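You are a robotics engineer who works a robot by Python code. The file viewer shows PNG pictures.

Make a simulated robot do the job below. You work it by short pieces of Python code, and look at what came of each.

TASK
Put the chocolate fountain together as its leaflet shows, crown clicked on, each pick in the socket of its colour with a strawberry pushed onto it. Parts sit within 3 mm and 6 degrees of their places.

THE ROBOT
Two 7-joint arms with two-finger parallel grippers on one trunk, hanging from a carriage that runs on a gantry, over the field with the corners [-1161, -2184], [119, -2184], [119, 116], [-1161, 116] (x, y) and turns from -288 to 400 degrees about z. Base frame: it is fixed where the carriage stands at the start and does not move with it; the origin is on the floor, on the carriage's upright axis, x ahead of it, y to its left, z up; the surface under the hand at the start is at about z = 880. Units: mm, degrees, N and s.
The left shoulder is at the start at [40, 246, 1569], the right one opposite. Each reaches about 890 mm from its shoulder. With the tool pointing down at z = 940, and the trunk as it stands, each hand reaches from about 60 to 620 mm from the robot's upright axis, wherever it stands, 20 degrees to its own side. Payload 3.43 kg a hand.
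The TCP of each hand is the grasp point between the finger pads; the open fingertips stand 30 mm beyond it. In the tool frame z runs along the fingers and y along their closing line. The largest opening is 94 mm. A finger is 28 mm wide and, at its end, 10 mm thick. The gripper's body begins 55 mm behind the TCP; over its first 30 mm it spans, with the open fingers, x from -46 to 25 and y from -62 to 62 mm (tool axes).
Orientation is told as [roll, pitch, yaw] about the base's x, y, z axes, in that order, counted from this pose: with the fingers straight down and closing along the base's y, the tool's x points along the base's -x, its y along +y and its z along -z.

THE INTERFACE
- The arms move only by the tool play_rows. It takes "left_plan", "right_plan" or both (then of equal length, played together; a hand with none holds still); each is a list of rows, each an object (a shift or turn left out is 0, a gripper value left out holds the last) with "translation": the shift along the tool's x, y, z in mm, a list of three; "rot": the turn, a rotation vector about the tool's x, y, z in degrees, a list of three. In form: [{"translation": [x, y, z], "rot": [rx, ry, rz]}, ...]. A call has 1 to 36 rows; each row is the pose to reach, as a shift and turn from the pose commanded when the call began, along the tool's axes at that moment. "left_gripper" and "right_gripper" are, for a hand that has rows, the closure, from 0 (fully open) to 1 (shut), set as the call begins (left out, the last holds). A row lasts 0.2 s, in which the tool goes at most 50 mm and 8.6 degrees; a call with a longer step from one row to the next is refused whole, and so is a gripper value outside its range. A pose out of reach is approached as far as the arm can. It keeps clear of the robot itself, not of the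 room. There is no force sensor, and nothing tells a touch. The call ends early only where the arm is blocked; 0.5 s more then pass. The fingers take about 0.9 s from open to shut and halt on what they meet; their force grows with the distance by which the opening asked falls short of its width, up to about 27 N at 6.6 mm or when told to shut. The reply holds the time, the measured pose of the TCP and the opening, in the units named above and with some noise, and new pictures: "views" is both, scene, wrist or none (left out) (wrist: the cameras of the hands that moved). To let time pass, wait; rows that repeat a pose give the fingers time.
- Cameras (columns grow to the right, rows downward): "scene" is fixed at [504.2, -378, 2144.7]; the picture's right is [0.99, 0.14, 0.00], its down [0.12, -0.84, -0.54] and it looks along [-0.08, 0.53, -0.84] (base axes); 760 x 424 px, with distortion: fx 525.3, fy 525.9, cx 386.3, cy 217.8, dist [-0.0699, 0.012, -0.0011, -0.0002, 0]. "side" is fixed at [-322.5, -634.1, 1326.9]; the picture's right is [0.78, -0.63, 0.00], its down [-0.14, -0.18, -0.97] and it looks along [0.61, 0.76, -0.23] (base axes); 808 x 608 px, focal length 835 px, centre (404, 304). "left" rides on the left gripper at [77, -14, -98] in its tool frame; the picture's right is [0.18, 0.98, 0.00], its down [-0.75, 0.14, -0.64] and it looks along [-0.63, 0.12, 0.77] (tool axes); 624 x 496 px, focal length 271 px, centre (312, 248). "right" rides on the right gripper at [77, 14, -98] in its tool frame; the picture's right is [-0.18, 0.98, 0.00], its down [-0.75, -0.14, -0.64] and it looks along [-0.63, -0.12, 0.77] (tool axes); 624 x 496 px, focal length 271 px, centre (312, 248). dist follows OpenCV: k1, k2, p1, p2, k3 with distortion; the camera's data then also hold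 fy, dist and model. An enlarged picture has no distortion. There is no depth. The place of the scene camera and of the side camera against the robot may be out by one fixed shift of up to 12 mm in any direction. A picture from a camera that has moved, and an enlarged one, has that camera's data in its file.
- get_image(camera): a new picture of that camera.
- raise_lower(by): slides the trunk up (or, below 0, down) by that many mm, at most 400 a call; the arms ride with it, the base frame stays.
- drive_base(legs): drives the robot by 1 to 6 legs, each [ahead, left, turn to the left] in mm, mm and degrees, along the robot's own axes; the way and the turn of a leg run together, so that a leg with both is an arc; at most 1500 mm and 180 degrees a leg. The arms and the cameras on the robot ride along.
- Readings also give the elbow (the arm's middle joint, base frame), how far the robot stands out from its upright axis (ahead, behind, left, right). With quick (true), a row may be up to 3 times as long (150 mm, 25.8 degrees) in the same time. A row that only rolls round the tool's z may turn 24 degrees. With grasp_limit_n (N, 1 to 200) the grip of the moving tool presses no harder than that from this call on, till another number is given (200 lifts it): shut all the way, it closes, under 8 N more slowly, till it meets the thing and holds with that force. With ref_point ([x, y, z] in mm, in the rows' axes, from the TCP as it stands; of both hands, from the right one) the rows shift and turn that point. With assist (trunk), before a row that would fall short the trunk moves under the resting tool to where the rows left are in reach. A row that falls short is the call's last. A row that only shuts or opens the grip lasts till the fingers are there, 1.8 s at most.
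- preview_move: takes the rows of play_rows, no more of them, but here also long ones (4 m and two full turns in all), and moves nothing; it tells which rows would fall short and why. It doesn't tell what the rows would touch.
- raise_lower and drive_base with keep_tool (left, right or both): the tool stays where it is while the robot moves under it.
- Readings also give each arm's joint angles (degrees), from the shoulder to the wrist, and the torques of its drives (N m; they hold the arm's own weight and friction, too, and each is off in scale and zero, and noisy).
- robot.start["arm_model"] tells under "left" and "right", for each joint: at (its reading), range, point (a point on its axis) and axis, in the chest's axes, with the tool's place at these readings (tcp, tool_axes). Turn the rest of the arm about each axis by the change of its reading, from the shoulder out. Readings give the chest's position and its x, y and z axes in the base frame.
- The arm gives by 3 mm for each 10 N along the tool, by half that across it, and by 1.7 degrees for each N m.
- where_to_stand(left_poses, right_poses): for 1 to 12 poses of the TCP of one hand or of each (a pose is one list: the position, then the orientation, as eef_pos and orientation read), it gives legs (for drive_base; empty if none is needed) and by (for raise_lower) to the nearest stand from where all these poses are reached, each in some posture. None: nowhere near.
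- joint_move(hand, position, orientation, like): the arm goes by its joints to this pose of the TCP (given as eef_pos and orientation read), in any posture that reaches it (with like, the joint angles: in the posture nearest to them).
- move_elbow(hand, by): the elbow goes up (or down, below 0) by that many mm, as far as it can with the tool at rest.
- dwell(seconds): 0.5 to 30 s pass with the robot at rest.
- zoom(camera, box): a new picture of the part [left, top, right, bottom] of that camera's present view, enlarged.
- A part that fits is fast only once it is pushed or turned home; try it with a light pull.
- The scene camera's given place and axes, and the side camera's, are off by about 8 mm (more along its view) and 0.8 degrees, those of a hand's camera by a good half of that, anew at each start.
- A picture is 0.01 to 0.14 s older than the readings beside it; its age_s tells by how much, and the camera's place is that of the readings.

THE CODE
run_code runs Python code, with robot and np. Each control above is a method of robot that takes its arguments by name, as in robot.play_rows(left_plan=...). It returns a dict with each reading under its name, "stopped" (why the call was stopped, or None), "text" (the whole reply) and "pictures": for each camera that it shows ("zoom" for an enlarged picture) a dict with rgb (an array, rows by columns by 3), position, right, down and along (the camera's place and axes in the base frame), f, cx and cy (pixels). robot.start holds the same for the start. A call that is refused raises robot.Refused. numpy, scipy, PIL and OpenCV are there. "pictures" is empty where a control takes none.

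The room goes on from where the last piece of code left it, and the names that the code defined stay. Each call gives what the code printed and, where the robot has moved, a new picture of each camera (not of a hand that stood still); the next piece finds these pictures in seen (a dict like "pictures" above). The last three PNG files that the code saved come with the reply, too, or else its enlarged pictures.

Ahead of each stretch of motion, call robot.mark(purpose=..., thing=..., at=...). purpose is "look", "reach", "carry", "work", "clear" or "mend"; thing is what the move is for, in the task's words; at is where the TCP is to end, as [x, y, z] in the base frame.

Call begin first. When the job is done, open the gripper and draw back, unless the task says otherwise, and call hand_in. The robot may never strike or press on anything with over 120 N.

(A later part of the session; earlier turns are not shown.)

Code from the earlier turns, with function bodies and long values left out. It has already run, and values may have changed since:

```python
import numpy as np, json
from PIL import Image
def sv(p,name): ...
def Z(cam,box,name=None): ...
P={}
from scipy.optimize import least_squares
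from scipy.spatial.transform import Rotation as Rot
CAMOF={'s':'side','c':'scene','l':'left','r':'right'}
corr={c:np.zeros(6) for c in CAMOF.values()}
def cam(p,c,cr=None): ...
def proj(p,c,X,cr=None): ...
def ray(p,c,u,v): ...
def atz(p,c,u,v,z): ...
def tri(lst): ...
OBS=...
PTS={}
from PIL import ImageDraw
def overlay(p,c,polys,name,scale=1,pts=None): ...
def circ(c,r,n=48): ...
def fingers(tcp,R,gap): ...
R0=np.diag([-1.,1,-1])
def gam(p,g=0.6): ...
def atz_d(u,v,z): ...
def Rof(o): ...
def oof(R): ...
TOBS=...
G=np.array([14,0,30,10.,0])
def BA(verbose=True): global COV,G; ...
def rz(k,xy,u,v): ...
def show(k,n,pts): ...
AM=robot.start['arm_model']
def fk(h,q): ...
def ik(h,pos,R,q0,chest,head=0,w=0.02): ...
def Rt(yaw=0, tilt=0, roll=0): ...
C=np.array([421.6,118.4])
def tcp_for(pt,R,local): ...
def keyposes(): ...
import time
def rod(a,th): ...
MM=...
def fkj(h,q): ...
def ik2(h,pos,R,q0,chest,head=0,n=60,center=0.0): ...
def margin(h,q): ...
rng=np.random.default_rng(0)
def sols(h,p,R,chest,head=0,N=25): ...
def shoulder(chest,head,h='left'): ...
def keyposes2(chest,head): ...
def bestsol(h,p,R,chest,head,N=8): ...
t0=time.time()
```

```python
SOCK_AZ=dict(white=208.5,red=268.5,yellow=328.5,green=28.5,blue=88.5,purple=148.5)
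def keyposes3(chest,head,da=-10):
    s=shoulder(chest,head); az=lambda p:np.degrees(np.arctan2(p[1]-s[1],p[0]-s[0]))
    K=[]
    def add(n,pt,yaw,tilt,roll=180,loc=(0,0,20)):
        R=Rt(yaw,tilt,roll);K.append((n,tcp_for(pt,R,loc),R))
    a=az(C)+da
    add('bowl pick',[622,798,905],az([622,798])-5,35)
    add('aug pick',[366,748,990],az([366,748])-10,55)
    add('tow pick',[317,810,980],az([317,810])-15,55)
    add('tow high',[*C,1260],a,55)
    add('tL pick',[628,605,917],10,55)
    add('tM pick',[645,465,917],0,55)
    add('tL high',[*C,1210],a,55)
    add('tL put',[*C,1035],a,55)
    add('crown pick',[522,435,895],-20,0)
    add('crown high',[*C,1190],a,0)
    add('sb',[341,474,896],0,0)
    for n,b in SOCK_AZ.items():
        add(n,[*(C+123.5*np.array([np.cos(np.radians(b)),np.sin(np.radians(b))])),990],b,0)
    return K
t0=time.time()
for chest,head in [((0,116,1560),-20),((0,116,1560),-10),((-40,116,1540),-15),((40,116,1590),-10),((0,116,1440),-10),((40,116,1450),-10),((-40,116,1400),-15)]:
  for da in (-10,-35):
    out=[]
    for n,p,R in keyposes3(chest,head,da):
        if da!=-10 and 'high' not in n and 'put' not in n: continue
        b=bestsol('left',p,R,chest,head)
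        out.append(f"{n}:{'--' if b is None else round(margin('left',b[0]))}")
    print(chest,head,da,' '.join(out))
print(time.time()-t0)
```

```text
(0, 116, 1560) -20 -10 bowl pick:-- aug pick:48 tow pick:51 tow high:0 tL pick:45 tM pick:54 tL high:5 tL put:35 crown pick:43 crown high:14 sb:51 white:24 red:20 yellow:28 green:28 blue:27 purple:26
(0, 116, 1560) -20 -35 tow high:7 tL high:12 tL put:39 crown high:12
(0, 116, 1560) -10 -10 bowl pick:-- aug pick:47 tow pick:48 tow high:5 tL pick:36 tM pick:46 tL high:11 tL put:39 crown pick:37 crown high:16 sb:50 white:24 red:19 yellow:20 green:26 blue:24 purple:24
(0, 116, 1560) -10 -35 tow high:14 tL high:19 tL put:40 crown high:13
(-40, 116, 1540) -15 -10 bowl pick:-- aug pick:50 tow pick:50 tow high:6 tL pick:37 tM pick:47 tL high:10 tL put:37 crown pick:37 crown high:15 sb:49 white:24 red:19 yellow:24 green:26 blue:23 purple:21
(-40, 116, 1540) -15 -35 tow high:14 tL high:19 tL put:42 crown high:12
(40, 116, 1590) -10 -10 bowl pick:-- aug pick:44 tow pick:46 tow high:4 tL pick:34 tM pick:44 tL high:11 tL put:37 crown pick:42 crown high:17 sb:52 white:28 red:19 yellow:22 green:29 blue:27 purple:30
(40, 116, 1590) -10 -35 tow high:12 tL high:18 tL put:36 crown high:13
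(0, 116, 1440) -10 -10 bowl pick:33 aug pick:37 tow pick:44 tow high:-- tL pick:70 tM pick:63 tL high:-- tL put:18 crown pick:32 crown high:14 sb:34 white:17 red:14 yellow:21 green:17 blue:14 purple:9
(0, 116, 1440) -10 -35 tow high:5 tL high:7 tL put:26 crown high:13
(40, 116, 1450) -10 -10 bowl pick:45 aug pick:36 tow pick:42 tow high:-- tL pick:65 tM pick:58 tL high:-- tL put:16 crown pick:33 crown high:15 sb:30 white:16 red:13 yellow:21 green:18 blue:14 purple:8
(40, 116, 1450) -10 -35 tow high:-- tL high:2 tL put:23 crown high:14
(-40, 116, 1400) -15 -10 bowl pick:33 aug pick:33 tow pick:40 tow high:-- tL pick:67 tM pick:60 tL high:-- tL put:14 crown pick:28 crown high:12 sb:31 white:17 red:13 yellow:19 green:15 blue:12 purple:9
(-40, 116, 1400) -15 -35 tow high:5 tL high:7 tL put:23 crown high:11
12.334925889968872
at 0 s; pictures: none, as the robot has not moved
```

```python
from scipy.spatial.transform import Slerp
def follow(h,q,poses,chest,head,center=6,verbose=True):
    T,R,_,_=fkj(h,q); Rc=rod(np.array([0,0,1.]),np.radians(head)); p0=Rc@T+chest; Ra=Rc@R
    for n,p,Rb in poses:
        rv=Rot.from_matrix(Rb@Ra.T).as_rotvec(); N=int(max(np.linalg.norm(p-p0)/40,np.degrees(np.linalg.norm(rv))/8,1))+1
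        me=0;mm=99
        for i in range(1,N+1):
            q,e,pts=ik2(h,p0+(p-p0)*i/N,Rot.from_rotvec(rv*i/N).as_matrix()@Ra,q,np.array(chest),head,n=14,center=center)
            me=max(me,e);mm=min(mm,margin(h,q))
        if verbose: print(f'{n:11s}',q.round(),'err',round(me,1),'margin',round(mm),'elbow',pts[3].round())
        p0,Ra=np.array(p),Rb
    return q
ch=np.array([0,116,1569.]);chl=np.array([0,116,1440.])
K=keyposes3(ch,-10,-25)
for sgn in (1,-1):
    q=np.array(AM['left']['at'])
    q=follow('left',q,[('mid',np.array([480,620,1080.]),Rt(15,15,90*sgn)),K[0]],chl,-10)
    q=follow('left',q,K[1:],ch,-10)
    print()
for pose in [([430,-250,1250],Rt(90,50,180)),([430,-250,1250],Rt(90,70,0)),([450,-260,1200],Rt(90,60,180)),([400,-250,1250],Rt(75,55,180))]:
    q=np.array(AM['right']['at'])
    b=bestsol('right',np.array(pose[0]),pose[1],ch,-10); print(pose[0],None if b is None else (b[0].round(),b[1].round()))
    S=sols('right',np.array(pose[0]),pose[1],ch,-10); S.sort(key=lambda s:s[1][2])
    for s in S[::3]: print('    ',s[0].round(),s[1].round())
```

```text
mid         [-18. 105. -16. 105. -42.  -5.  42.] err 0.0 margin 16 elbow [ 191.  667. 1504.]
bowl pick   [-66. 116.   2.  62. -18.  10. -24.] err 171.3 margin 0 elbow [ 320.  588. 1495.]
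aug pick    [-32.  64. -33.  82.  36. -39. -81.] err 19.0 margin 0 elbow [  70.  654. 1414.]
tow pick    [-33.  66. -38.  74.  35. -35. -69.] err 0.0 margin 33 elbow [  71.  660. 1426.]
tow high    [  29.   60.  -56.  135.  -27.  -32. -112.] err 0.0 margin 5 elbow [ 237.  608. 1408.]
tL pick     [ 22.  38. -63.  30.  18.  -0. -95.] err 0.0 margin 11 elbow [ 234.  513. 1311.]
tM pick     [  25.   36.  -71.   44.   20.   -9. -100.] err 0.0 margin 34 elbow [ 242.  503. 1310.]
tL high     [  38.   61.  -78.  129.  -10.  -29. -120.] err 0.0 margin 15 elbow [ 253.  607. 1423.]
tL put      [  29.   48.  -88.  101.    9.  -14. -135.] err 0.0 margin 19 elbow [ 243.  557. 1351.]
crown pick  [ 44.  38. -81.  47. -50. -11. -98.] err 0.0 margin 34 elbow [ 313.  497. 1366.]
crown high  [  92.   21. -110.  106.  -71.   -3.  -55.] err 0.0 margin 10 elbow [ 420.  387. 1571.]
sb          [ 32.  62. -90.  87. -34. -21. -66.] err 0.0 margin 16 elbow [ 229.  613. 1409.]
white       [  64.    6. -115.   88.  -61.  -24. -150.] err 0.0 margin 22 elbow [ 379.  305. 1410.]
red         [  60.   -4. -101.   55.  -65.  -19. -113.] err 0.0 margin 19 elbow [ 356.  247. 1396.]
yellow      [ 58.  -3. -83.  32. -65. -23. -83.] err 0.0 margin 18 elbow [ 355.  252. 1393.]
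green       [ 50.  19. -71.  56. -70. -33. -26.] err 0.0 margin 14 elbow [ 352.  386. 1365.]
blue        [ 45.  37. -80.  88. -68. -34.  50.] err 0.0 margin 13 elbow [ 319.  494. 1370.]
purple      [ 43.  32. -88. 101. -71. -43. 129.] err 0.0 margin 13 elbow [ 313.  466. 1347.]

mid         [ 170.  133. -147.   94.  -84.  -41.  172.] err 51.3 margin 0 elbow [ 115.  609. 1220.]
bowl pick   [ 170.  147. -147.   82.   37.  -57.  172.] err 256.4 margin 0 elbow [  95.  551. 1165.]
aug pick    [ 157.  147. -147.   96.   84.  -77.  172.] err 318.0 margin 0 elbow [  34.  562. 1306.]
tow pick    [ 159.  147. -147.   87.   84.  -80.  172.] err 297.9 margin 0 elbow [  45.  560. 1303.]
tow high    [ 170.  147. -147.  144.   22. -115.   50.] err 567.5 margin 0 elbow [  95.  551. 1294.]
tL pick     [ 170.  147. -147.   88.   33.  -76.  172.] err 552.6 margin 0 elbow [  95.  551. 1294.]
tM pick     [ 170.  147. -147.   54.  -58.   17.  172.] err 330.8 margin 0 elbow [  95.  551. 1294.]
tL high     [ 132.  147. -147.  138.  -50.    3.  172.] err 400.8 margin 0 elbow [   5.  567. 1317.]
tL put      [ 125.  147. -147.  126.  -50.   14.  172.] err 316.0 margin 0 elbow [ -27.  573. 1335.]
crown pick  [ 170.  147. -147.    9.  -84.  -59.  172.] err 585.5 margin 0 elbow [  95.  551. 1294.]
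crown high  [ 170.  147.  -26.    2.  -84. -115.  172.] err 701.8 margin 0 elbow [  44.  560. 1303.]
sb          [ 170.  147. -130.   13.  -84.  -40.  172.] err 645.3 margin 0 elbow [  83.  564. 1303.]
white       [ 170.  147. -147.    2.  -84.  -86.  172.] err 775.4 margin 0 elbow [  95.  551. 1294.]
red         [ 170.  147. -147.    6.  -84.  -62.  172.] err 843.9 margin 0 elbow [  95.  551. 1294.]
yellow      [ 170.  147. -147.    2.  -84.  -65.  172.] err 847.4 margin 0 elbow [  95.  551. 1294.]
green       [ 170.  147. -116.    2.  -84.  -48.  172.] err 824.8 margin 0 elbow [  86.  562. 1302.]
blue        [170. 147. -92.   2. -84. -14. 169.] err 559.3 margin 0 elbow [  90.  573. 1311.]
purple      [170. 147. -92.   2. -84.  40. 172.] err 707.3 margin 0 elbow [  86.  562. 1302.]

[430, -250, 1250] (array([  85.,   59., -106.,   84.,  -53.,   48., -158.]), array([ 143., -439., 1544.]))
     [  60.   56.  -65.   77.  -80.   34. -172.] [ 141. -427. 1474.]
     [ -66.  135.   16.   89.   11.   55. -120.] [ 189. -405. 1641.]
[430, -250, 1250] (array([  75.,   57., -100.,   72.,  -51.,   68.,   16.]), array([ 150., -431., 1507.]))
     [ 62.  50. -73.  60. -84.  57.  -8.] [ 166. -409. 1463.]
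     [ 62.  50. -73.  60. -84.  57.  -8.] [ 166. -409. 1463.]
     [ 62.  51. -74.  60. -83.  58.  -7.] [ 166. -410. 1465.]
     [ 70.  55. -92.  69. -62.  66.   8.] [ 154. -426. 1495.]
[450, -260, 1200] (array([  81.,   51., -116.,   68.,  -36.,   65., -156.]), array([ 179., -416., 1518.]))
     [ 64.  44. -78.  49. -84.  49. 167.] [ 197. -384. 1458.]
     [  79.   51. -112.   67.  -43.   64. -161.] [ 180. -414. 1511.]
     [  91.   49. -142.   71.    6.   66. -126.] [ 190. -412. 1547.]
     [  92.   47. -146.   71.   14.   66. -120.] [ 195. -409. 1550.]
[400, -250, 1250] (array([  70.,   73.,  -91.,   98.,  -40.,   39., -143.]), array([  61., -465., 1524.]))
     [  31.   64.  -36.   94.  -68.   29. -155.] [  51. -444. 1441.]
     [  71.   73.  -93.   98.  -40.   39. -142.] [  61. -465. 1526.]
     [ 109.   67. -144.  100.  -12.   43. -129.] [  90. -460. 1592.]
     [ -62.  123.   13.  100.   11.   43. -117.] [ 128. -440. 1634.]
at 0 s; pictures: none, as the robot has not moved
```

```python
def jpath(h,q0,q1,chest,head,N=8):
    Rc=rod(np.array([0,0,1.]),np.radians(head))
    for s in np.linspace(0,1,N+1):
        T,R,pts,_=fkj(h,np.array(q0)*(1-s)+np.array(q1)*s)
        print('   tcp',(Rc@T+chest).round(),'z',(Rc@R[:,2]).round(2),'elbow',(Rc@pts[3]+chest).round(),'wrist',(Rc@pts[5]+chest).round())
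RP=(np.array([430,-250,1200.]),Rt(90,80,180))
S=sols('right',*RP,ch,-10,N=40); S.sort(key=lambda s:s[1][2])
for s in S: print('    ',s[0].round(),s[1].round())
b=bestsol('right',*RP,ch,-10); print(b)
if b is not None: jpath('right',AM['right']['at'],b[0],ch,-10)
Rb=Rt(33,35,180); pb=tcp_for([622,798,905],Rb,[0,0,20])
print(pb,bestsol('left',pb,Rb,chl,-10))
pre=pb+[0,0,129]+np.array([-40,-26,40])
b2=bestsol('left',pre,Rb,ch,-10); print(pre,b2)
jpath('left',AM['left']['at'],b2[0],ch,-10)
```

```text
[ 44.  35. -77.  34.  83. 115. -47.] [ 173. -337. 1361.]
     [ 44.  35. -78.  34.  83. 114. -47.] [ 172. -339. 1363.]
     [ 44.  36. -79.  34.  83. 114. -47.] [ 172. -339. 1363.]
     [ 45.  36. -82.  35.  82. 111. -49.] [ 172. -342. 1366.]
     [ 45.  36. -83.  35.  82. 110. -49.] [ 172. -344. 1367.]
     [  51.   40. -101.   39.   78.   96.  -59.] [ 173. -363. 1390.]
     [  55.   42. -108.   43.   74.   91.  -65.] [ 173. -373. 1404.]
     [  62.   46. -118.   52.   58.   84.  -82.] [ 170. -394. 1436.]
     [  62.   46. -119.   52.   58.   84.  -83.] [ 170. -394. 1436.]
     [  72.   28. -135.   34.  -83.  115.  144.] [ 256. -321. 1454.]
     [  70.   36. -114.   40.  -78.   96.  156.] [ 231. -353. 1457.]
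     [  69.   37. -112.   41.  -76.   93.  158.] [ 227. -357. 1457.]
     [  69.   37. -111.   41.  -76.   93.  159.] [ 225. -359. 1457.]
     [  69.   38. -110.   41.  -75.   92.  160.] [ 224. -360. 1457.]
     [  69.   38. -109.   42.  -75.   91.  161.] [ 222. -362. 1457.]
     [  69.   39. -109.   43.  -74.   91.  162.] [ 220. -364. 1457.]
     [  68.   43. -104.   48.  -66.   86.  172.] [ 204. -380. 1459.]
     [  67.   43. -104.   48.  -65.   86.  172.] [ 203. -380. 1459.]
     [  67.   47. -102.   56.  -49.   83. -172.] [ 182. -399. 1464.]
     [  67.   48. -102.   56.  -49.   83. -172.] [ 182. -399. 1464.]
     [  67.   48. -102.   56.  -49.   83. -172.] [ 182. -399. 1464.]
     [  67.   48. -102.   56.  -49.   83. -172.] [ 182. -399. 1464.]
     [  67.   48. -103.   56.  -47.   83. -171.] [ 180. -400. 1464.]
     [  67.   50. -105.   60.  -34.   82. -159.] [ 170. -409. 1468.]
(array([  67.95790227,   51.93880152, -109.31659416,   63.24876787,
        -15.64375101,   81.71635081, -143.99542344]), array([ 161.48069677, -414.88383926, 1472.28431916]))
   tcp [ 392.  102. 1184.] z [ 0.  0. -1.] elbow [ 107.  -84. 1251.] wrist [ 392.  102. 1374.]
   tcp [ 472.  107. 1167.] z [ 0.4   0.   -0.92] elbow [ 135. -131. 1258.] wrist [ 396.  107. 1341.]
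   tcp [ 531.  112. 1159.] z [ 0.66  0.12 -0.74] elbow [ 160. -177. 1274.] wrist [ 405.   89. 1299.]
   tcp [ 563.  109. 1150.] z [ 0.76  0.33 -0.56] elbow [ 181. -224. 1297.] wrist [ 419.   46. 1257.]
   tcp [ 569.   85. 1136.] z [ 0.7   0.55 -0.45] elbow [ 194. -269. 1327.] wrist [ 436.  -20. 1221.]
   tcp [ 555.   32. 1124.] z [ 0.54  0.74 -0.4 ] elbow [ 200. -311. 1362.] wrist [ 452. -108. 1199.]
   tcp [ 525.  -47. 1125.] z [ 0.34  0.87 -0.36] elbow [ 196. -350. 1399.] wrist [ 460. -212. 1194.]
   tcp [ 482. -145. 1149.] z [ 0.15  0.94 -0.3 ] elbow [ 183. -385. 1437.] wrist [ 455. -324. 1206.]
   tcp [ 430. -250. 1200.] z [-0.    0.98 -0.17] elbow [ 161. -415. 1472.] wrist [ 430. -437. 1233.]
[612.37916649 791.75215766 921.38304089] (array([  55.24159878,   57.84106512, -110.07668552,   34.47736363,
        -14.10402041,    3.52198451,  -47.8725739 ]), array([ 289.15570389,  590.36109849, 1314.1273253 ]))
[ 572.37916649  765.75215766 1090.38304089] (array([ 43.77910548,  74.84221154, -82.41410565,  63.57088379,
       -21.73557116, -13.28738887, -59.18794173]), array([ 221.13717818,  650.80377548, 1486.23130782]))
   tcp [ 366.  480. 1248.] z [ 0.  0. -1.] elbow [ 177.  677. 1597.] wrist [ 366.  480. 1438.]
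   tcp [ 401.  499. 1224.] z [ 0.06 -0.06 -1.  ] elbow [ 172.  680. 1580.] wrist [ 390.  510. 1413.]
   tcp [ 434.  525. 1198.] z [ 0.13 -0.08 -0.99] elbow [ 169.  680. 1563.] wrist [ 410.  541. 1386.]
   tcp [ 464.  556. 1170.] z [ 0.2  -0.08 -0.98] elbow [ 171.  679. 1546.] wrist [ 426.  571. 1356.]
   tcp [ 489.  592. 1143.] z [ 0.27 -0.04 -0.96] elbow [ 175.  676. 1530.] wrist [ 439.  600. 1326.]
   tcp [ 511.  631. 1118.] z [ 0.33  0.02 -0.95] elbow [ 183.  672. 1515.] wrist [ 449.  627. 1297.]
   tcp [ 531.  673. 1098.] z [ 0.38  0.1  -0.92] elbow [ 193.  666. 1502.] wrist [ 459.  654. 1273.]
   tcp [ 551.  719. 1088.] z [ 0.43  0.2  -0.88] elbow [ 206.  659. 1493.] wrist [ 469.  680. 1255.]
   tcp [ 572.  766. 1090.] z [ 0.48  0.31 -0.82] elbow [ 221.  651. 1486.] wrist [ 481.  706. 1246.]
at 0 s; pictures: none, as the robot has not moved
```

```python
def boxpts(x,y,z,st=7):
    g=[np.linspace(a,b,max(2,int(abs(b-a)/st)+2)) for a,b in (x,y,z)]
    X=np.stack(np.meshgrid(*g,indexing='ij'),-1); m=np.zeros(X.shape[:3],bool)
    m[0]=m[-1]=True;m[:,0]=m[:,-1]=True;m[:,:,0]=m[:,:,-1]=True
    return X[m]
def cylpts(r,z0,z1):
    return np.concatenate([circ([0,0,z],r,24) for z in np.linspace(z0,z1,int(abs(z1-z0)/10)+2)])
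_sp=rng.normal(size=(150,3));_sp/=np.linalg.norm(_sp,axis=1)[:,None]
def handpts(h,gap):
    g=gap/2; D={}
    D['fing']=np.concatenate([boxpts((-14,14),(s*g,s*(g+11)),(5,30),4) for s in(1,-1)]+[boxpts((-14,14),(s*g,s*(g+18)),(-55,5),5) for s in(1,-1)])
    D['body']=np.concatenate([boxpts((-25,25),(-max(54,g+15),max(54,g+15)),(-107,-55)),boxpts((-46,-25),(-28,28),(-107,-55))])
    sy=-1 if h=='left' else 1
    D['cam']=np.concatenate([np.array([86,16*sy,-110])+23*_sp,boxpts((36,80),(0,16*sy),(-135,-115))])
    D['wrist']=np.concatenate([cylpts(38,-140,-107),cylpts(60,-245,-145)])
    return D
# things of revolution: name -> (x,y,[(r,z)...] outline from bottom to top)
PROF=dict(
 tower=[(23.8,0),(23.8,69),(20.7,69),(20.7,119.5),(17.8,119.5),(17.8,165),(14.7,165),(14.7,210.5)],
 auger=[(11,0),(11,28.5),(10.2,28.5),(10.2,185),(4,185),(4,191)],
 bowl=[(70,0),(98,39),(95,39),(68,3),(28.7,3),(28.7,31.3)],
 tierL=[(68,0),(26,23.5),(26,38.5)],tierM=[(55,0),(23,23.5),(23,38.5)],tierS=[(42,0),(20,23.5),(20,38.5)],
 crown=[(20.4,0),(20.4,9),(25.7,24.3)],
 pick=[(5.9,0),(5.9,77.3),(1.7,77.3),(1.7,91.7)],
 sb=[(10,0),(15,10),(15,14),(10,27),(1,36.5)],
 holder=[(11,0),(11,21)],aholder=[(15.7,0),(15.7,25)],ring=[(28,0),(28,25)],sock=[(12,0),(12,27)],
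 base=[(140,0),(140,11),(85,11),(75,70),(18.2,70),(18.2,76),(4,76),(4,101)])
OBS['sb5']=[('c_t2',100,155),('l_tray',353,80)]
WORLD={'base':('base',np.array([*C,880.]))}
for n,k in [('tower','tower_top'),('auger','auger_top'),('bowl','bowl_hub'),('tierL','tierL'),('tierM','tierM'),('tierS','tierS'),('crown','crown')]:
    WORLD[n]=(n,np.array([*PTS[k][:2],884.]))
WORLD['aholder']=('aholder',WORLD['auger'][1].copy())
WORLD['ring']=('ring',np.array([*atz(P['c_t1'],'scene',197,226,909)[:2],884]))
COL=['green','purple','red','white','blue','yellow']
for c in COL:
    WORLD['p_'+c]=('pick',np.array([*PTS['cap_'+c][:2],884.])); WORLD['h_'+c]=('holder',np.array([*PTS['cap_'+c][:2],884.]))
    s=PTS.get('sock_'+c); s=atz(P['c_base'],'scene',536,140,917.3) if s is None else s
    WORLD['s_'+c]=('sock',np.array([*s[:2],891.]))
for n,(k,u,v) in dict(sb1=('c_t2',112,315),sb2=('c_t2',109,255),sb5=('c_t2',100,174),sb3=('c_t2',158.5,79),sb6=('c_t2',364,126),sb4=('c_t1',243.5,298)).items():
    WORLD[n]=('sb',np.array([*atz(P[k],'scene',u,v,897)[:2],884.]))
del OBS['sb5']
for n in WORLD: print(n,WORLD[n][1].round(1),end='; ')
import matplotlib.path as mpath
def sdist(kind,o,X):
    pr=PROF[kind]; poly=np.array([(-1,pr[0][1])]+pr+[(-1,pr[-1][1])],float)
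    q=np.stack([np.hypot(X[:,0]-o[0],X[:,1]-o[1]),X[:,2]-o[2]],1); d=np.full(len(q),1e9)
    for a,b in zip(poly[:-1],poly[1:]):
        t=np.clip((q-a)@(b-a)/max((b-a)@(b-a),1e-9),0,1); d=np.minimum(d,np.linalg.norm(q-a-t[:,None]*(b-a),axis=1))
    return np.where(mpath.Path(poly).contains_points(q),-d,d)
LF0=np.array([614,-90,882.]);LFu=np.array([594-614,331+90,0.]);LFv=np.array([151,7,262.])
def leafd(X):
    a=np.clip((X-LF0)@LFu/(LFu@LFu),0,1);b=np.clip((X-LF0)@LFv/(LFv@LFv),0,1)
    return np.linalg.norm(X-LF0-a[:,None]*LFu-b[:,None]*LFv,axis=1)
def clear(h,poses,gap,skip=(),held=None,lim=15):
    D=handpts(h,gap); out={}
    if held is not None: D['held']=held
    for i,(p,R) in enumerate(poses):
        for k,L in D.items():
            X=L@R.T+p
            ds={'leaf':leafd(X).min()}
            on=(X[:,0]>245)&(X[:,1]>-135)
            if on.any(): ds['tray']=X[on,2].min()-884
            for n,(kind,o) in WORLD.items():
                if n in skip: continue
                if np.hypot(X[:,0]-o[0],X[:,1]-o[1]).min()>PROF[kind][0][0]+60: continue
                ds[n]=sdist(kind,o,X).min()
            for n,d in ds.items():
                if d<lim and d<out.get((k,n),(99,))[0]: out[(k,n)]=(round(float(d),1),i)
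    return out
def jposes(h,q0,q1,chest,head,N=20):
    Rc=rod(np.array([0,0,1.]),np.radians(head)); o=[]
    for s in np.linspace(0,1,N+1):
        T,R,pts,_=fkj(h,np.array(q0)*(1-s)+np.array(q1)*s); o.append((Rc@T+chest,Rc@R))
    return o
qR=np.array([64,50,-112,60,10,81,-122.]); qR=ik2('right',*RP,qR,ch,-10)[0]; print('\n',qR.round())
print(clear('right',jposes('right',AM['right']['at'],qR,ch,-10),94,lim=120))
print(clear('left',jposes('left',AM['left']['at'],b2[0],ch,-10),94,lim=100))
print(clear('left',[(pre-[0,0,129],Rb),(tcp_for([622,798,909],Rb,[0,0,20]),Rb)],80,lim=40))
```

```text
base [421.6 118.4 880. ]; tower [317.2 809.9 884. ]; auger [365.9 747.9 884. ]; bowl [621.9 798.4 884. ]; tierL [628.1 605.  884. ]; tierM [645.1 465.5 884. ]; tierS [511.3 534.1 884. ]; crown [521.9 434.9 884. ]; aholder [365.9 747.9 884. ]; ring [363.4 838.3 884. ]; p_green [421.8 419.8 884. ]; h_green [421.8 419.8 884. ]; s_green [530.9 177.  891. ]; p_purple [420.1 460.  884. ]; h_purple [420.1 460.  884. ]; s_purple [315.8 183.4 891. ]; p_red [418.  499.7 884. ]; h_red [418.  499.7 884. ]; s_red [418.5  -5.5 891. ]; p_white [415.9 539.6 884. ]; h_white [415.9 539.6 884. ]; s_white [312.8  59.3 891. ]; p_blue [414.4 580.1 884. ]; h_blue [414.4 580.1 884. ]; s_blue [424.9 242.6 891. ]; p_yellow [412.2 619.9 884. ]; h_yellow [412.2 619.9 884. ]; s_yellow [527.5  53.4 891. ]; sb1 [351.3 424.8 884. ]; sb2 [341.  473.3 884. ]; sb5 [322.9 541.  884. ]; sb3 [350.1 632.7 884. ]; sb6 [502.5 612.8 884. ]; sb4 [408.2 780.1 884. ]; Traceback (most recent call last):
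  File "code20", line 44, in <module>
    import matplotlib.path as mpath
ModuleNotFoundError: No module named 'matplotlib'
at 0 s; pictures: none, as the robot has not moved
```

```python
def sdist(kind,o,X):
    pr=PROF[kind]; poly=np.array([(-1,pr[0][1])]+pr+[(-1,pr[-1][1])],float)
    q=np.stack([np.hypot(X[:,0]-o[0],X[:,1]-o[1]),X[:,2]-o[2]],1); d=np.full(len(q),1e9); ins=np.zeros(len(q),bool)
    for a,b in zip(poly[:-1],poly[1:]):
        t=np.clip((q-a)@(b-a)/max((b-a)@(b-a),1e-9),0,1); d=np.minimum(d,np.linalg.norm(q-a-t[:,None]*(b-a),axis=1))
        if a[1]!=b[1]:
            ins^=((a[1]>q[:,1])!=(b[1]>q[:,1]))&(q[:,0]<a[0]+(q[:,1]-a[1])*(b[0]-a[0])/(b[1]-a[1]))
    return np.where(ins,-d,d)
LF0=np.array([614,-90,882.]);LFu=np.array([594-614,331+90,0.]);LFv=np.array([151,7,262.])
def leafd(X):
    a=np.clip((X-LF0)@LFu/(LFu@LFu),0,1);b=np.clip((X-LF0)@LFv/(LFv@LFv),0,1)
    return np.linalg.norm(X-LF0-a[:,None]*LFu-b[:,None]*LFv,axis=1)
def clear(h,poses,gap,skip=(),held=None,lim=15):
    D=handpts(h,gap); out={}
    if held is not None: D['held']=held
    for i,(p,R) in enumerate(poses):
        for k,L in D.items():
            X=L@R.T+p
            ds={'leaf':leafd(X).min()}
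            on=(X[:,0]>245)&(X[:,1]>-135)
            if on.any(): ds['tray']=X[on,2].min()-884
            for n,(kind,o) in WORLD.items():
                if n in skip: continue
                if np.hypot(X[:,0]-o[0],X[:,1]-o[1]).min()>max(a for a,b in PROF[kind])+lim: continue
                if X[:,2].min()>o[2]+max(b for a,b in PROF[kind])+lim: continue
                ds[n]=sdist(kind,o,X).min()
            for n,d in ds.items():
                if d<lim and d<out.get((k,n),(999,))[0]: out[(k,n)]=(round(float(d),1),i)
    return out
def jposes(h,q0,q1,chest,head,N=20):
    Rc=rod(np.array([0,0,1.]),np.radians(head)); o=[]
    for s in np.linspace(0,1,N+1):
        T,R,pts,_=fkj(h,np.array(q0)*(1-s)+np.array(q1)*s); o.append((Rc@T+chest,Rc@R))
    return o
qR=np.array([64,50,-112,60,10,81,-122.]); qR=ik2('right',*RP,qR,ch,-10)[0]; print('\n',qR.round())
print(clear('right',jposes('right',AM['right']['at'],qR,ch,-10),94,lim=120))
print(clear('left',jposes('left',AM['left']['at'],b2[0],ch,-10),94,lim=100))
print(clear('left',[(pre-[0,0,129],Rb),(tcp_for([622,798,909],Rb,[0,0,20]),Rb)],80,lim=40))
```

```text
[  68.   52. -116.   64.   10.   82. -123.]
{('fing', 'leaf'): (101.2, 12)}
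{}
{('fing', 'bowl'): (5.8, 1), ('fing', 'tray'): (8.8, 1), ('body', 'bowl'): (23.0, 1)}
at 0 s; pictures: none, as the robot has not moved
```

```python
def rd(r,h='left'): return np.array(r[h+'_eef_pos'],float),Rof(r[h+'_orientation'])
def brief(r,hs=('left',)):
    for h in hs: print(h,r[h+'_eef_pos'],r[h+'_orientation'],'gap',r[h+'_finger_gap'],'q',r[h+'_joint angles'],'elbow',r[h+'_elbow'])
    print('t',r['time_s'],'stopped',r['stopped'],'chest',r['chest position'],'base',r['robot x, y, heading'])
robot.mark(purpose='reach',thing='bowl',at=[366,480,1248])
r=robot.drive_base(legs=[[0,116,-10]]); brief(r,('left','right'))
print(r['text'][:900])
```

```text
left [375.6, 478.8, 1248.0] [0.0, 0.0, -9.9] gap 94.1 q [-11.1, 96.3, -4.7, 130.1, -73.8, -5.3, 129.7] elbow [185.6, 676.1, 1595.2]
right [401.9, 100.2, 1183.2] [-0.1, -0.1, -9.9] gap 93.9 q [13.6, -7.8, -43.4, 99.6, 8.7, -115.0, 35.9] elbow [115.5, -85.5, 1252.1]
t 1.5 stopped None chest [10.5, 114.5, 1567.4] base [13.1, 113.1, -10.1]
time_s: 1.5
left_eef_pos: [375.6, 478.8, 1248.0]
left_orientation: [0.0, 0.0, -9.9]
left_finger_gap: 94.1
left_joint angles: [-11.1, 96.3, -4.7, 130.1, -73.8, -5.3, 129.7]
left_joint torques: [8.5, 15.4, 6.86, -1.04, 0.02, 0.23, 0.23]
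left_elbow: [185.6, 676.1, 1595.2]
right_eef_pos: [401.9, 100.2, 1183.2]
right_orientation: [-0.1, -0.1, -9.9]
right_finger_gap: 93.9
right_joint angles: [13.6, -7.8, -43.4, 99.6, 8.7, -115.0, 35.9]
right_joint torques: [11.64, -10.24, 1.16, 8.69, 0.03, 0.11, 0.06]
right_elbow: [115.5, -85.5, 1252.1]
trunk travel left (down, up): [-722.0, 59.0]
robot x, y, heading: [13.1, 113.1, -10.1]
stands out: [442.0, 94.0, 658.0, 311.0]
chest position: [10.5, 114.5, 1567.4]
chest axes: [[0.985, -0.1724, 0.0], [0.1724, 0.985, 0.0001], [0.0, -0.0001, 1.0]]
at 1 s; pictures: scene, right, left, side
```

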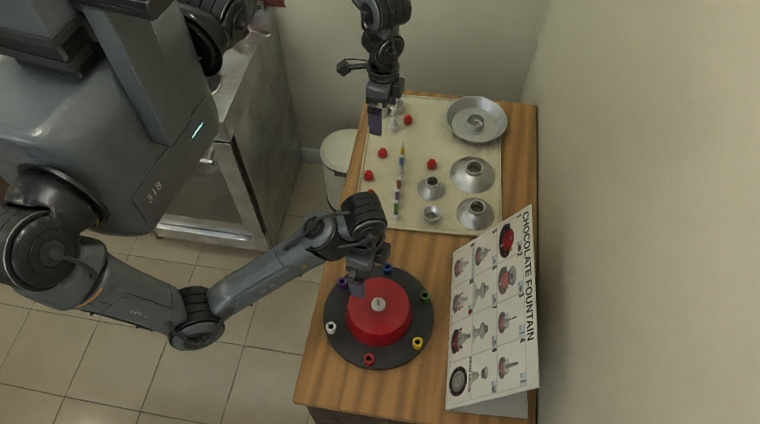

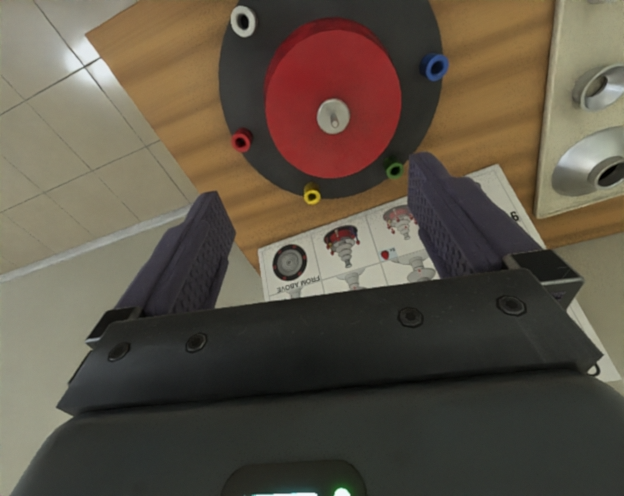

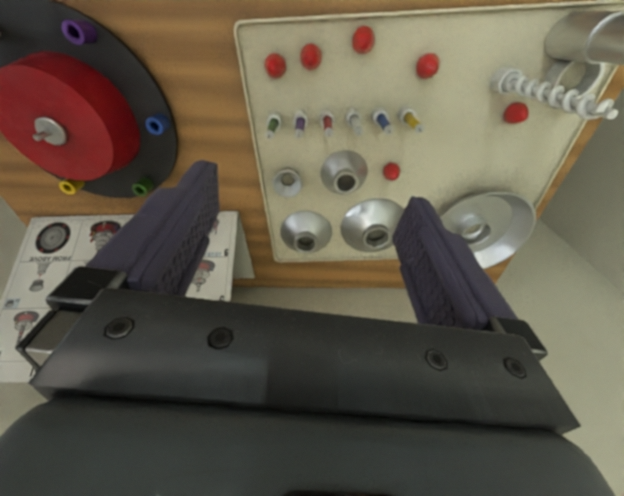

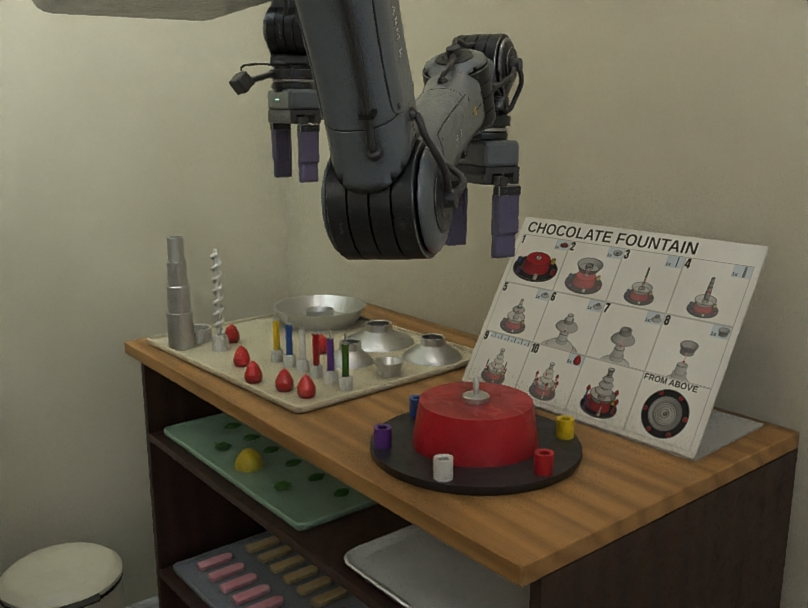

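```python
from scipy import ndimage as ndi
SIZE={'side':(808,608),'scene':(760,424),'left':(624,496),'right':(624,496)}
PRE={v:k for k,v in CAMOF.items()}
def cur(c):
    return robot.start['pictures'][c] if c in('side','scene') else robot.get_image(camera=c)['pictures'][c]
def zat(c,X,half,p0=None):
    p0=p0 or cur(c); X=np.array(X,float)
    pts=X+half*np.array([[1,0,0],[-1,0,0],[0,1,0],[0,-1,0],[0,0,1],[0,0,-1.]])
    q=proj(p0,c,pts); u,v=proj(p0,c,X); W,H=SIZE[c]
    s=max(np.abs(q[:,0]-u).max()*2/W,np.abs(q[:,1]-v).max()*2/H,1/6.)
    s=min(s,1); w,h=W*s,H*s
    l=np.clip(u-w/2,0,W-w); t=np.clip(v-h/2,0,H-h)
    return Z(c,[int(l),int(t),int(min(W,np.ceil(l+w))),int(min(H,np.ceil(t+h)))])
def grads(p,sg=1.2):
    key='_g%g'%sg
    if key not in p:
        im=np.sqrt(np.asarray(p['rgb']).astype(float)/255)*255
        p[key]=(np.stack([ndi.gaussian_filter(im[...,k],sg,order=(0,1)) for k in range(3)],-1),np.stack([ndi.gaussian_filter(im[...,k],sg,order=(1,0)) for k in range(3)],-1))
    return p[key]
def edgefit(p,c,curves,rng_mm=4,cap=8,dist=None):
    # curves: list of 3D polylines; returns the image shift that lays them best on edges
    gx,gy=grads(p); Q=[];N=[]
    for cv in curves:
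        q=proj(p,c,np.array(cv)); t=np.gradient(q,axis=0); t/=np.linalg.norm(t,axis=1)[:,None]+1e-9
        Q.append(q);N.append(np.stack([t[:,1],-t[:,0]],1))
    Q=np.concatenate(Q);N=np.concatenate(N)
    sc=p['f']/np.linalg.norm(np.mean(curves[0],0)-p['position']); Rr=rng_mm*sc
    def score(S):
        q=Q[None]+S[:,None]-0.5
        co=[q[...,1].ravel(),q[...,0].ravel()]; e=0
        for k in range(3):
            e=e+(ndi.map_coordinates(gx[...,k],co,order=1).reshape(q.shape[:2])*N[:,0]+ndi.map_coordinates(gy[...,k],co,order=1).reshape(q.shape[:2])*N[:,1])**2
        e=np.sqrt(e/3); return (cap*np.tanh(e/cap)).mean(1)
    best=np.zeros(2)
    for R_,st in ((Rr,max(1.0,Rr/14)),(1.5*max(1.0,Rr/14),0.25)):
        g=np.arange(-R_,R_+1e-6,st); S=np.stack(np.meshgrid(g,g),-1).reshape(-1,2)+best
        s=score(S); best=S[s.argmax()]
    return best,s.max(),sc
def crop(p,c,curves,shift,X,half,size=200):
    sc=p['f']/np.linalg.norm(np.array(X)-p['position']); u,v=proj(p,c,np.array(X,float))+shift; hw=half*sc
    im=Image.fromarray(gam(p,0.75)).transform((size,size),Image.EXTENT,(u-hw,v-hw,u+hw,v+hw),Image.BICUBIC)
    d=ImageDraw.Draw(im)
    for cv in curves:
        q=(proj(p,c,np.array(cv))+shift-[u-hw,v-hw])*size/(2*hw)
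        for a in q[::2]: d.point(tuple(a),fill=(0,255,0))
    return im
def sheet(ims,name,cols=6):
    w=max(i.width for i in ims);h=max(i.height for i in ims); S=Image.new('RGB',(w*min(cols,len(ims)),h*((len(ims)+cols-1)//cols)))
    for i,im in enumerate(ims): S.paste(im,((i%cols)*w,(i//cols)*h))
    S.save(name)
RAD={'hub':[18.2],'tierL':[26,21.3],'tierM':[23,18.6],'tierS':[20,16],'crown':[25.7],'bowl_hub':[28.7],'tower_top':[14.7,11]}
for c_ in COL: RAD['sock_'+c_]=[12]; RAD['cap_'+c_]=[5.9]
PTS['sock_green']=np.array([530.9,177,917.3])
NP=[0]
def look(c,names,fn='a.png',rng_mm=3):
    p0=cur(c); ims=[]; out=[]
    for n in names:
        X=PTS[n]; u,v=proj(p0,c,X)
        if not(0<u<SIZE[c][0] and 0<v<SIZE[c][1]): continue
        p=zat(c,X,RAD[n][0]+10,p0); NP[0]+=1; k=f'{PRE[c]}_{NP[0]}'; 
        cvs=[circ(X,r_,96) for r_ in RAD[n]]
        sh,s,sc=edgefit(p,c,cvs,rng_mm); im=crop(p,c,cvs,sh,X,RAD[n][0]+6); ImageDraw.Draw(im).text((2,2),n); ims.append(im)
        P[k]={a:b for a,b in p.items() if not a.startswith('_g')}
        uv=proj(p,c,X)+sh; out.append((n,(k,uv[0],uv[1]))); print(c,n,(sh/sc).round(2),round(s,1))
    if ims: sheet(ims,fn)
    return out
def accept(o,bad=()):
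    for n,ob in o:
        if n not in bad: OBS.setdefault(n,[]).append(ob)
SOCKS=['sock_'+c_ for c_ in COL]; CAPS=['cap_'+c_ for c_ in COL]
o1=look('right',SOCKS+['hub','crown','tierM'],'a.png')
o2=look('left',SOCKS+['hub','crown','tierM','tierS','tierL','bowl_hub']+CAPS,'b.png')
o3=look('scene',SOCKS+['hub','crown','tierM','tierS','tierL','bowl_hub'],'c.png')
```

```text
right sock_green [1.25 0.72] 5.8
right sock_red [0.81 0.88] 6.3
right sock_white [1.52 1.  ] 7.9
right sock_blue [1.12 2.04] 7.1
right sock_yellow [0.87 0.67] 7.3
right hub [1.23 1.06] 6.3
right crown [-1.47  2.54] 2.6
right tierM [-1.9   1.57] 3.6
left sock_green [ 2.37 -0.76] 5.4
left sock_purple [ 1.51 -1.87] 6.8
left sock_blue [ 0.95 -0.79] 6.7
left sock_yellow [ 2.31 -0.49] 6.5
left hub [ 1.85 -0.96] 7.0
left crown [ 1.55 -2.  ] 2.5
left tierM [ 2.22 -1.29] 4.9
left tierS [ 2.21 -1.88] 5.4
left tierL [ 2.59 -1.62] 4.6
left bowl_hub [ 0.79 -0.67] 1.9
left cap_green [ 1.9  -2.05] 3.7
left cap_purple [ 1.59 -2.43] 3.5
left cap_red [ 1.84 -2.25] 3.5
left cap_white [ 1.78 -2.62] 1.8
left cap_blue [ 1.74 -2.81] 3.3
left cap_yellow [ 2.7  -2.27] 2.7
scene sock_green [-0.02 -0.13] 6.1
scene sock_purple [-0.21  0.46] 6.7
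scene sock_red [-0.01  0.63] 6.9
scene sock_white [-0.5   0.48] 7.3
scene sock_blue [0.26 0.03] 6.3
scene sock_yellow [0.23 0.33] 7.6
scene hub [0.28 0.49] 7.4
scene crown [-0.5   0.45] 5.2
scene tierM [0.02 0.62] 7.2
scene tierS [0.11 0.61] 6.8
scene tierL [0.35 0.86] 7.2
scene bowl_hub [-2.58  1.79] 3.1
at 1 s; pictures: a.png, b.png, c.png
```

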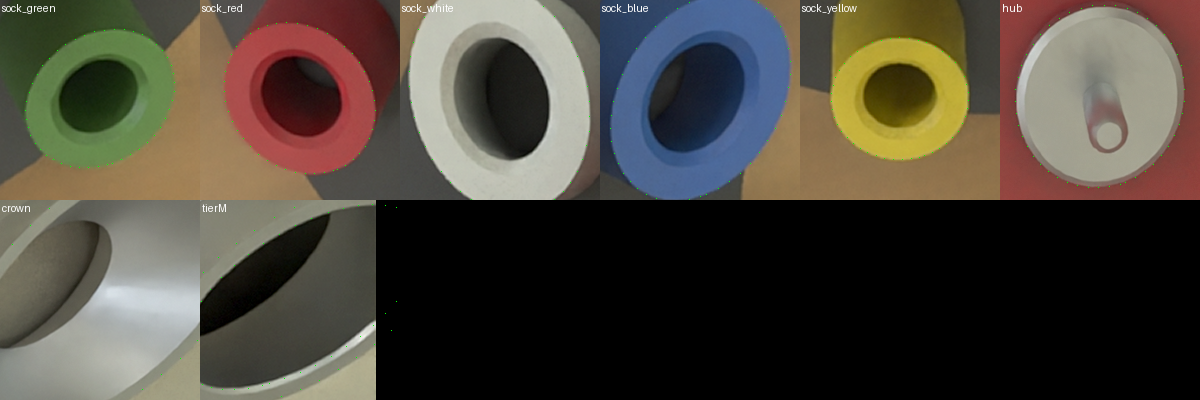

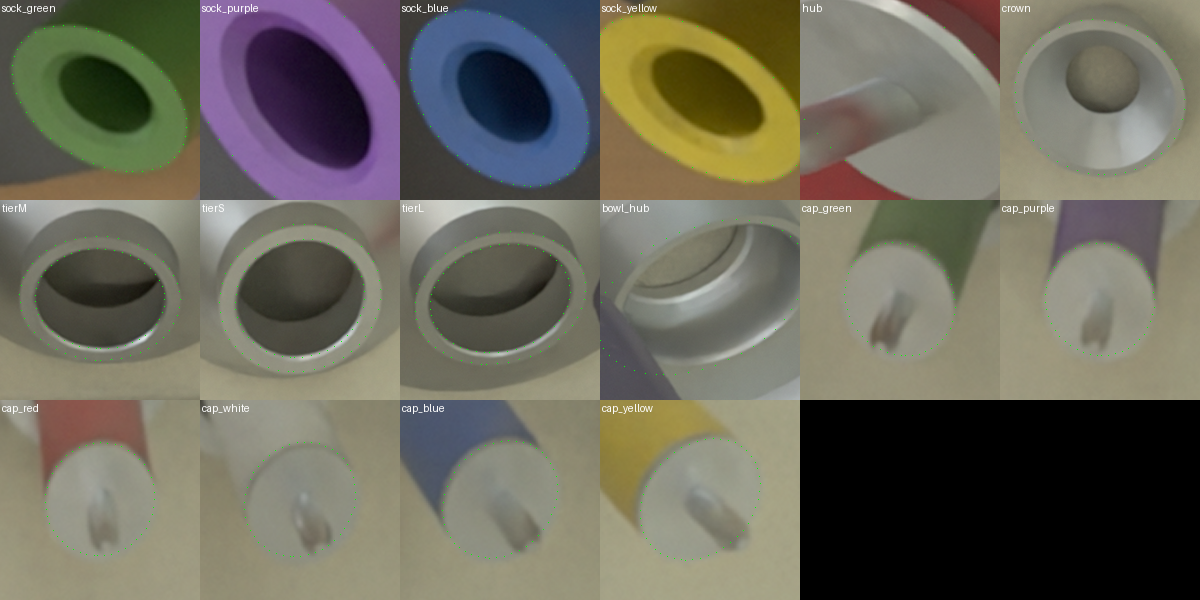

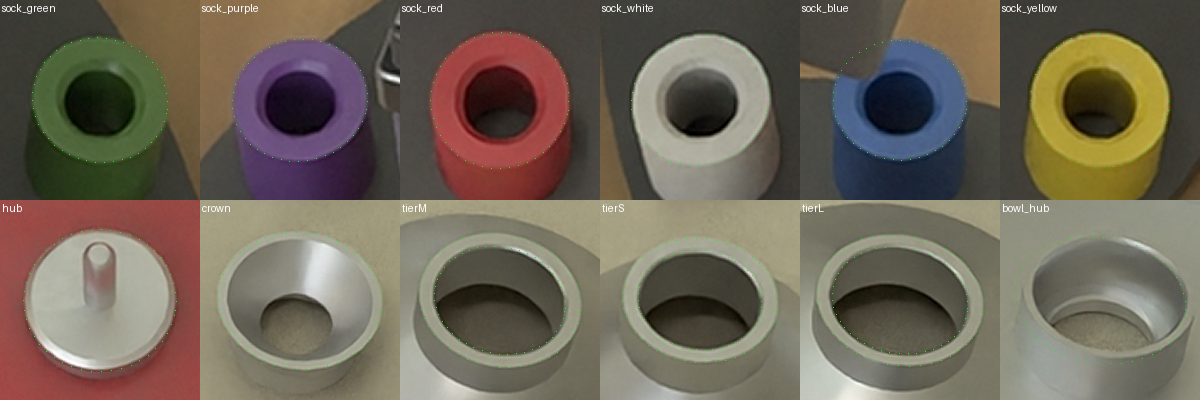

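```python
CAMR={h:R0.T@np.array([robot.start['pictures'][h][k] for k in('right','down','along')]).T for h in('left','right')}
def pose_from_pic(p,h):
    Rc=np.array([p['right'],p['down'],p['along']]).T; R=Rc@np.linalg.inv(CAMR[h]); U,_,Vt=np.linalg.svd(R); R=U@Vt
    return np.array(p['position'])-R@CT[h],R
CT={'left':np.array([76.5,-14.5,-97.]),'right':np.array([78.8,12.9,-97.])}
for h in('left','right'):
    for p in (r['pictures'].get(h),seen.get(h),cur(h)):
        if p is not None: t,R=pose_from_pic(p,h); print(h,t.round(1),oof(R).round(2))
accept(o1,['crown']);accept(o2,['bowl_hub']);accept(o3,['bowl_hub'])
def BA(verbose=True,sp=0.7,sr=0.12):
    global G,NUIS
    names=[n for n in OBS if len(OBS[n])>1]; cs=list(corr)
    poses={}; rows=[]
    def add(k,u,v,j,sg,T=None):
        p=P[k];c=CAMOF[k[0]]; R=np.array([p['right'],p['down'],p['along']]).T; U,_,Vt=np.linalg.svd(R); R=U@Vt
        ip=-1
        if c in('left','right') and T is None: ip=poses.setdefault((c,)+tuple(np.round(p['position'],1)),len(poses))
        rows.append((cs.index(c),ip,j,np.array(p['position']),R,(u-p['cx'])/p['f'],(v-p['cy'])/p['f'],sg,p['f'],T,k))
    for j,n in enumerate(names):
        for k,u,v in OBS[n]: add(k,u,v,j,0.25 if k[2:].isdigit() else 0.5)
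    for k,u,v,(t,R),gap,sx,sy,ou,sg in TOBS: add(k,u,v,-1,sg,(t,R,gap,sx,sy,ou))
    ic=np.array([a[0] for a in rows]);ip=np.array([a[1] for a in rows]);jj=np.array([a[2] for a in rows])
    O=np.array([a[3] for a in rows]);RR=np.array([a[4] for a in rows]);xy=np.array([a[5:7] for a in rows]);sg=np.array([a[7] for a in rows])
    n0=32+6*len(poses)
    x0=np.concatenate([np.concatenate([corr[c] for c in cs]),np.zeros(3),G,np.zeros(6*len(poses))]+[PTS.get(n,tri(OBS[n])) for n in names])
    Rf=[np.array([robot.start['pictures'][c][k] for k in('right','down','along')]).T for c in cs]
    def res(x,show=False):
        cr=x[:24].reshape(4,6);sh=x[24:27];g=x[27:32];nu=np.vstack([x[32:n0].reshape(-1,6),np.zeros(6)]);X=x[n0:].reshape(-1,3)[jj]
        for i in np.where(jj<0)[0]:
            t,R,gap,sx,sy,ou=rows[i][9]; X[i]=t+R@np.array([g[4]+sx*g[0],sy*(gap/2+g[1]+ou*g[3]),g[2]])
        cc=cr[ic]+nu[ip]
        q=np.einsum('nij,ni->nj',RR,X-O)-cc[:,:3]
        q=Rot.from_rotvec(np.radians(cc[:,3:])).inv().apply(q)
        e=(q[:,:2]/q[:,2:]-xy)*q[:,2:]; d=np.linalg.norm(q,axis=1)
        en=e/(np.hypot(sg,d*0.0002)*d/q[:,2])[:,None]
        if show:
            for i in np.where(np.linalg.norm(en,axis=1)>2.5)[0]: print('  off',names[jj[i]] if jj[i]>=0 else 'tip',rows[i][10],e[i].round(1))
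        r=[en.ravel(),sh/6,(g-[14,1,30,10,0])/np.array([1,2,1,1,.5]),(nu[:-1]/([sp]*3+[sr]*3)).ravel()]
        for i,c in enumerate(cs):
            r+= [(cr[i,:3]-Rf[i].T@sh)/np.array([4,4,7]),cr[i,3:]/0.5] if c in('scene','side') else [cr[i,:3]/np.array([2.5,2.5,4.5]),cr[i,3:]/0.3]
        return np.concatenate(r)
    s=least_squares(res,x0,loss='soft_l1',f_scale=2,x_scale='jac')
    for i,c in enumerate(cs): corr[c]=s.x[6*i:6*i+6]
    G=s.x[27:32]; sd=np.sqrt(np.diag(np.linalg.inv(s.jac.T@s.jac)))
    for j,n in enumerate(names):
        PTS[n]=s.x[n0+3*j:n0+3+3*j]
        if verbose: print(n,PTS[n].round(1),sd[n0+3*j:n0+3+3*j].round(1))
    res(s.x,True)
    for c in cs: print(c,corr[c].round(2))
    NUIS={k:s.x[32+6*i:38+6*i] for k,i in poses.items()}
    if verbose:
        for k in NUIS: print('  pose',k[0],np.array(k[1:]),NUIS[k].round(2))
    print('G',G.round(1),'cost',round(s.cost,1))
BA()
```

```text
left [ 374.4  481.1 1247.1] [-0.02  0.05 -9.86]
left [ 374.4  481.1 1247.1] [-0.02  0.05 -9.86]
right [ 404.1  100.7 1182.9] [ 8.000e-02  1.000e-02 -1.004e+01]
right [ 404.1  100.7 1182.9] [ 8.000e-02  1.000e-02 -1.004e+01]
sock_white [313.1  59.7 918.1] [1.  0.9 1.6]
sock_red [419.   -5.  917.5] [1.1 0.9 1.7]
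sock_yellow [527.9  54.2 917.8] [1.2 0.9 1.7]
sock_green [531.  178.2 917.5] [1.1 0.8 1.6]
sock_blue [425.2 243.  917.1] [1.1 0.8 1.5]
sock_purple [316.1 183.8 917.8] [1.  0.8 1.5]
pin [422.2 119.4 981. ] [1.  0.7 1.5]
hub [422.  118.8 955.6] [1.  0.7 1.5]
tower_top [ 316.6  810.4 1094.6] [1.4 1.7 1.7]
auger_top [ 365.4  748.3 1074.7] [1.3 1.6 1.6]
tierL [627.7 605.4 922.3] [1.5 1.2 1.9]
tierM [644.7 466.1 922.2] [1.4 1.  1.8]
tierS [511.  534.7 922.1] [1.3 1.  1.7]
crown [521.2 435.3 907.9] [1.2 0.9 1.6]
bowl_hub [621.2 799.2 915.1] [1.8 2.  2.2]
cap_green [421.6 420.5 961. ] [1.1 0.7 1.4]
cap_purple [419.6 460.3 961.3] [1.1 0.8 1.5]
cap_red [417.7 500.2 961.2] [1.1 0.8 1.5]
cap_white [415.4 539.8 961.5] [1.2 0.9 1.5]
cap_blue [413.7 580.1 961.5] [1.2 1.  1.6]
cap_yellow [412.1 620.4 960.8] [1.2 1.1 1.7]
sb1 [351.4 425.8 920.1] [1.2 1.1 1.6]
sb2 [341.  474.4 920.5] [1.2 1.2 1.6]
sb3 [349.5 633.  920.5] [1.4 1.5 1.7]
sb4 [406.3 780.6 920.6] [1.6 1.8 1.9]
side [13.7  -1.14  7.19 -0.12 -0.11  0.03]
scene [11.84  6.35  0.09  0.22 -0.28 -0.73]
left [ 0.76  0.4   6.05 -0.22 -0.4  -0.01]
right [ 0.03  5.28  6.54 -0.12  0.19  0.41]
  pose left [ 220.5  407.7 1345. ] [ 0.13 -0.16 -0.36 -0.02  0.04 -0.08]
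  pose right [ 310.5   66.8 1280.7] [ 0.34  0.07  0.28 -0.02 -0.02  0.05]
  pose right [ 328.7  127.  1279.9] [-0.73 -0.22 -0.47  0.03  0.04 -0.03]
  pose left [ 296.6  479.9 1344.2] [-0.49  0.81  0.82 -0.05 -0.13  0.05]
G [13.7  1.2 30.   9.1  0.2] cost 36.2
at 1 s; pictures: none, as the robot has not moved
```

```python
C=PTS['hub'][:2].copy()
for n,k in [('tower','tower_top'),('auger','auger_top'),('bowl','bowl_hub'),('tierL','tierL'),('tierM','tierM'),('tierS','tierS'),('crown','crown'),('base','hub')]+[('p_'+c,'cap_'+c) for c in COL]+[('h_'+c,'cap_'+c) for c in COL]+[('s_'+c,'sock_'+c) for c in COL]:
    WORLD[n][1][:2]=PTS[k][:2]
robot.mark(purpose='clear',thing='fountain base',at=RP[0].tolist())
r=robot.joint_move(hand='right',position=RP[0].tolist(),orientation=oof(RP[1]).tolist(),like=qR.tolist()); brief(r,('right',))
pre=np.array([580,770,1100.])
robot.mark(purpose='reach',thing='bowl',at=pre.tolist())
r=robot.joint_move(hand='left',position=pre.tolist(),orientation=oof(Rb).tolist(),like=b2[0].tolist()); brief(r); print(oof(Rb))
```

```text
right [429.4, -248.6, 1199.5] [0.2, 79.8, -89.9] gap 93.9 q [69.3, 53.4, -119.5, 66.0, 18.5, 80.3, -117.7] elbow [163.9, -422.0, 1473.7]
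t 6.3 stopped None chest [10.6, 115.0, 1567.3] base [11.8, 115.4, -9.9]
left [579.9, 771.0, 1100.5] [-0.2, 34.9, -147.2] gap 94.1 q [43.1, 76.0, -80.5, 64.3, -22.8, -13.1, -60.1] elbow [225.7, 654.2, 1492.3]
t 10.6 stopped None chest [9.5, 114.4, 1570.5] base [11.8, 115.4, -9.9]
[ 1.27222187e-14  3.50000000e+01 -1.47000000e+02]
at 11 s; pictures: scene, right, left, side
```

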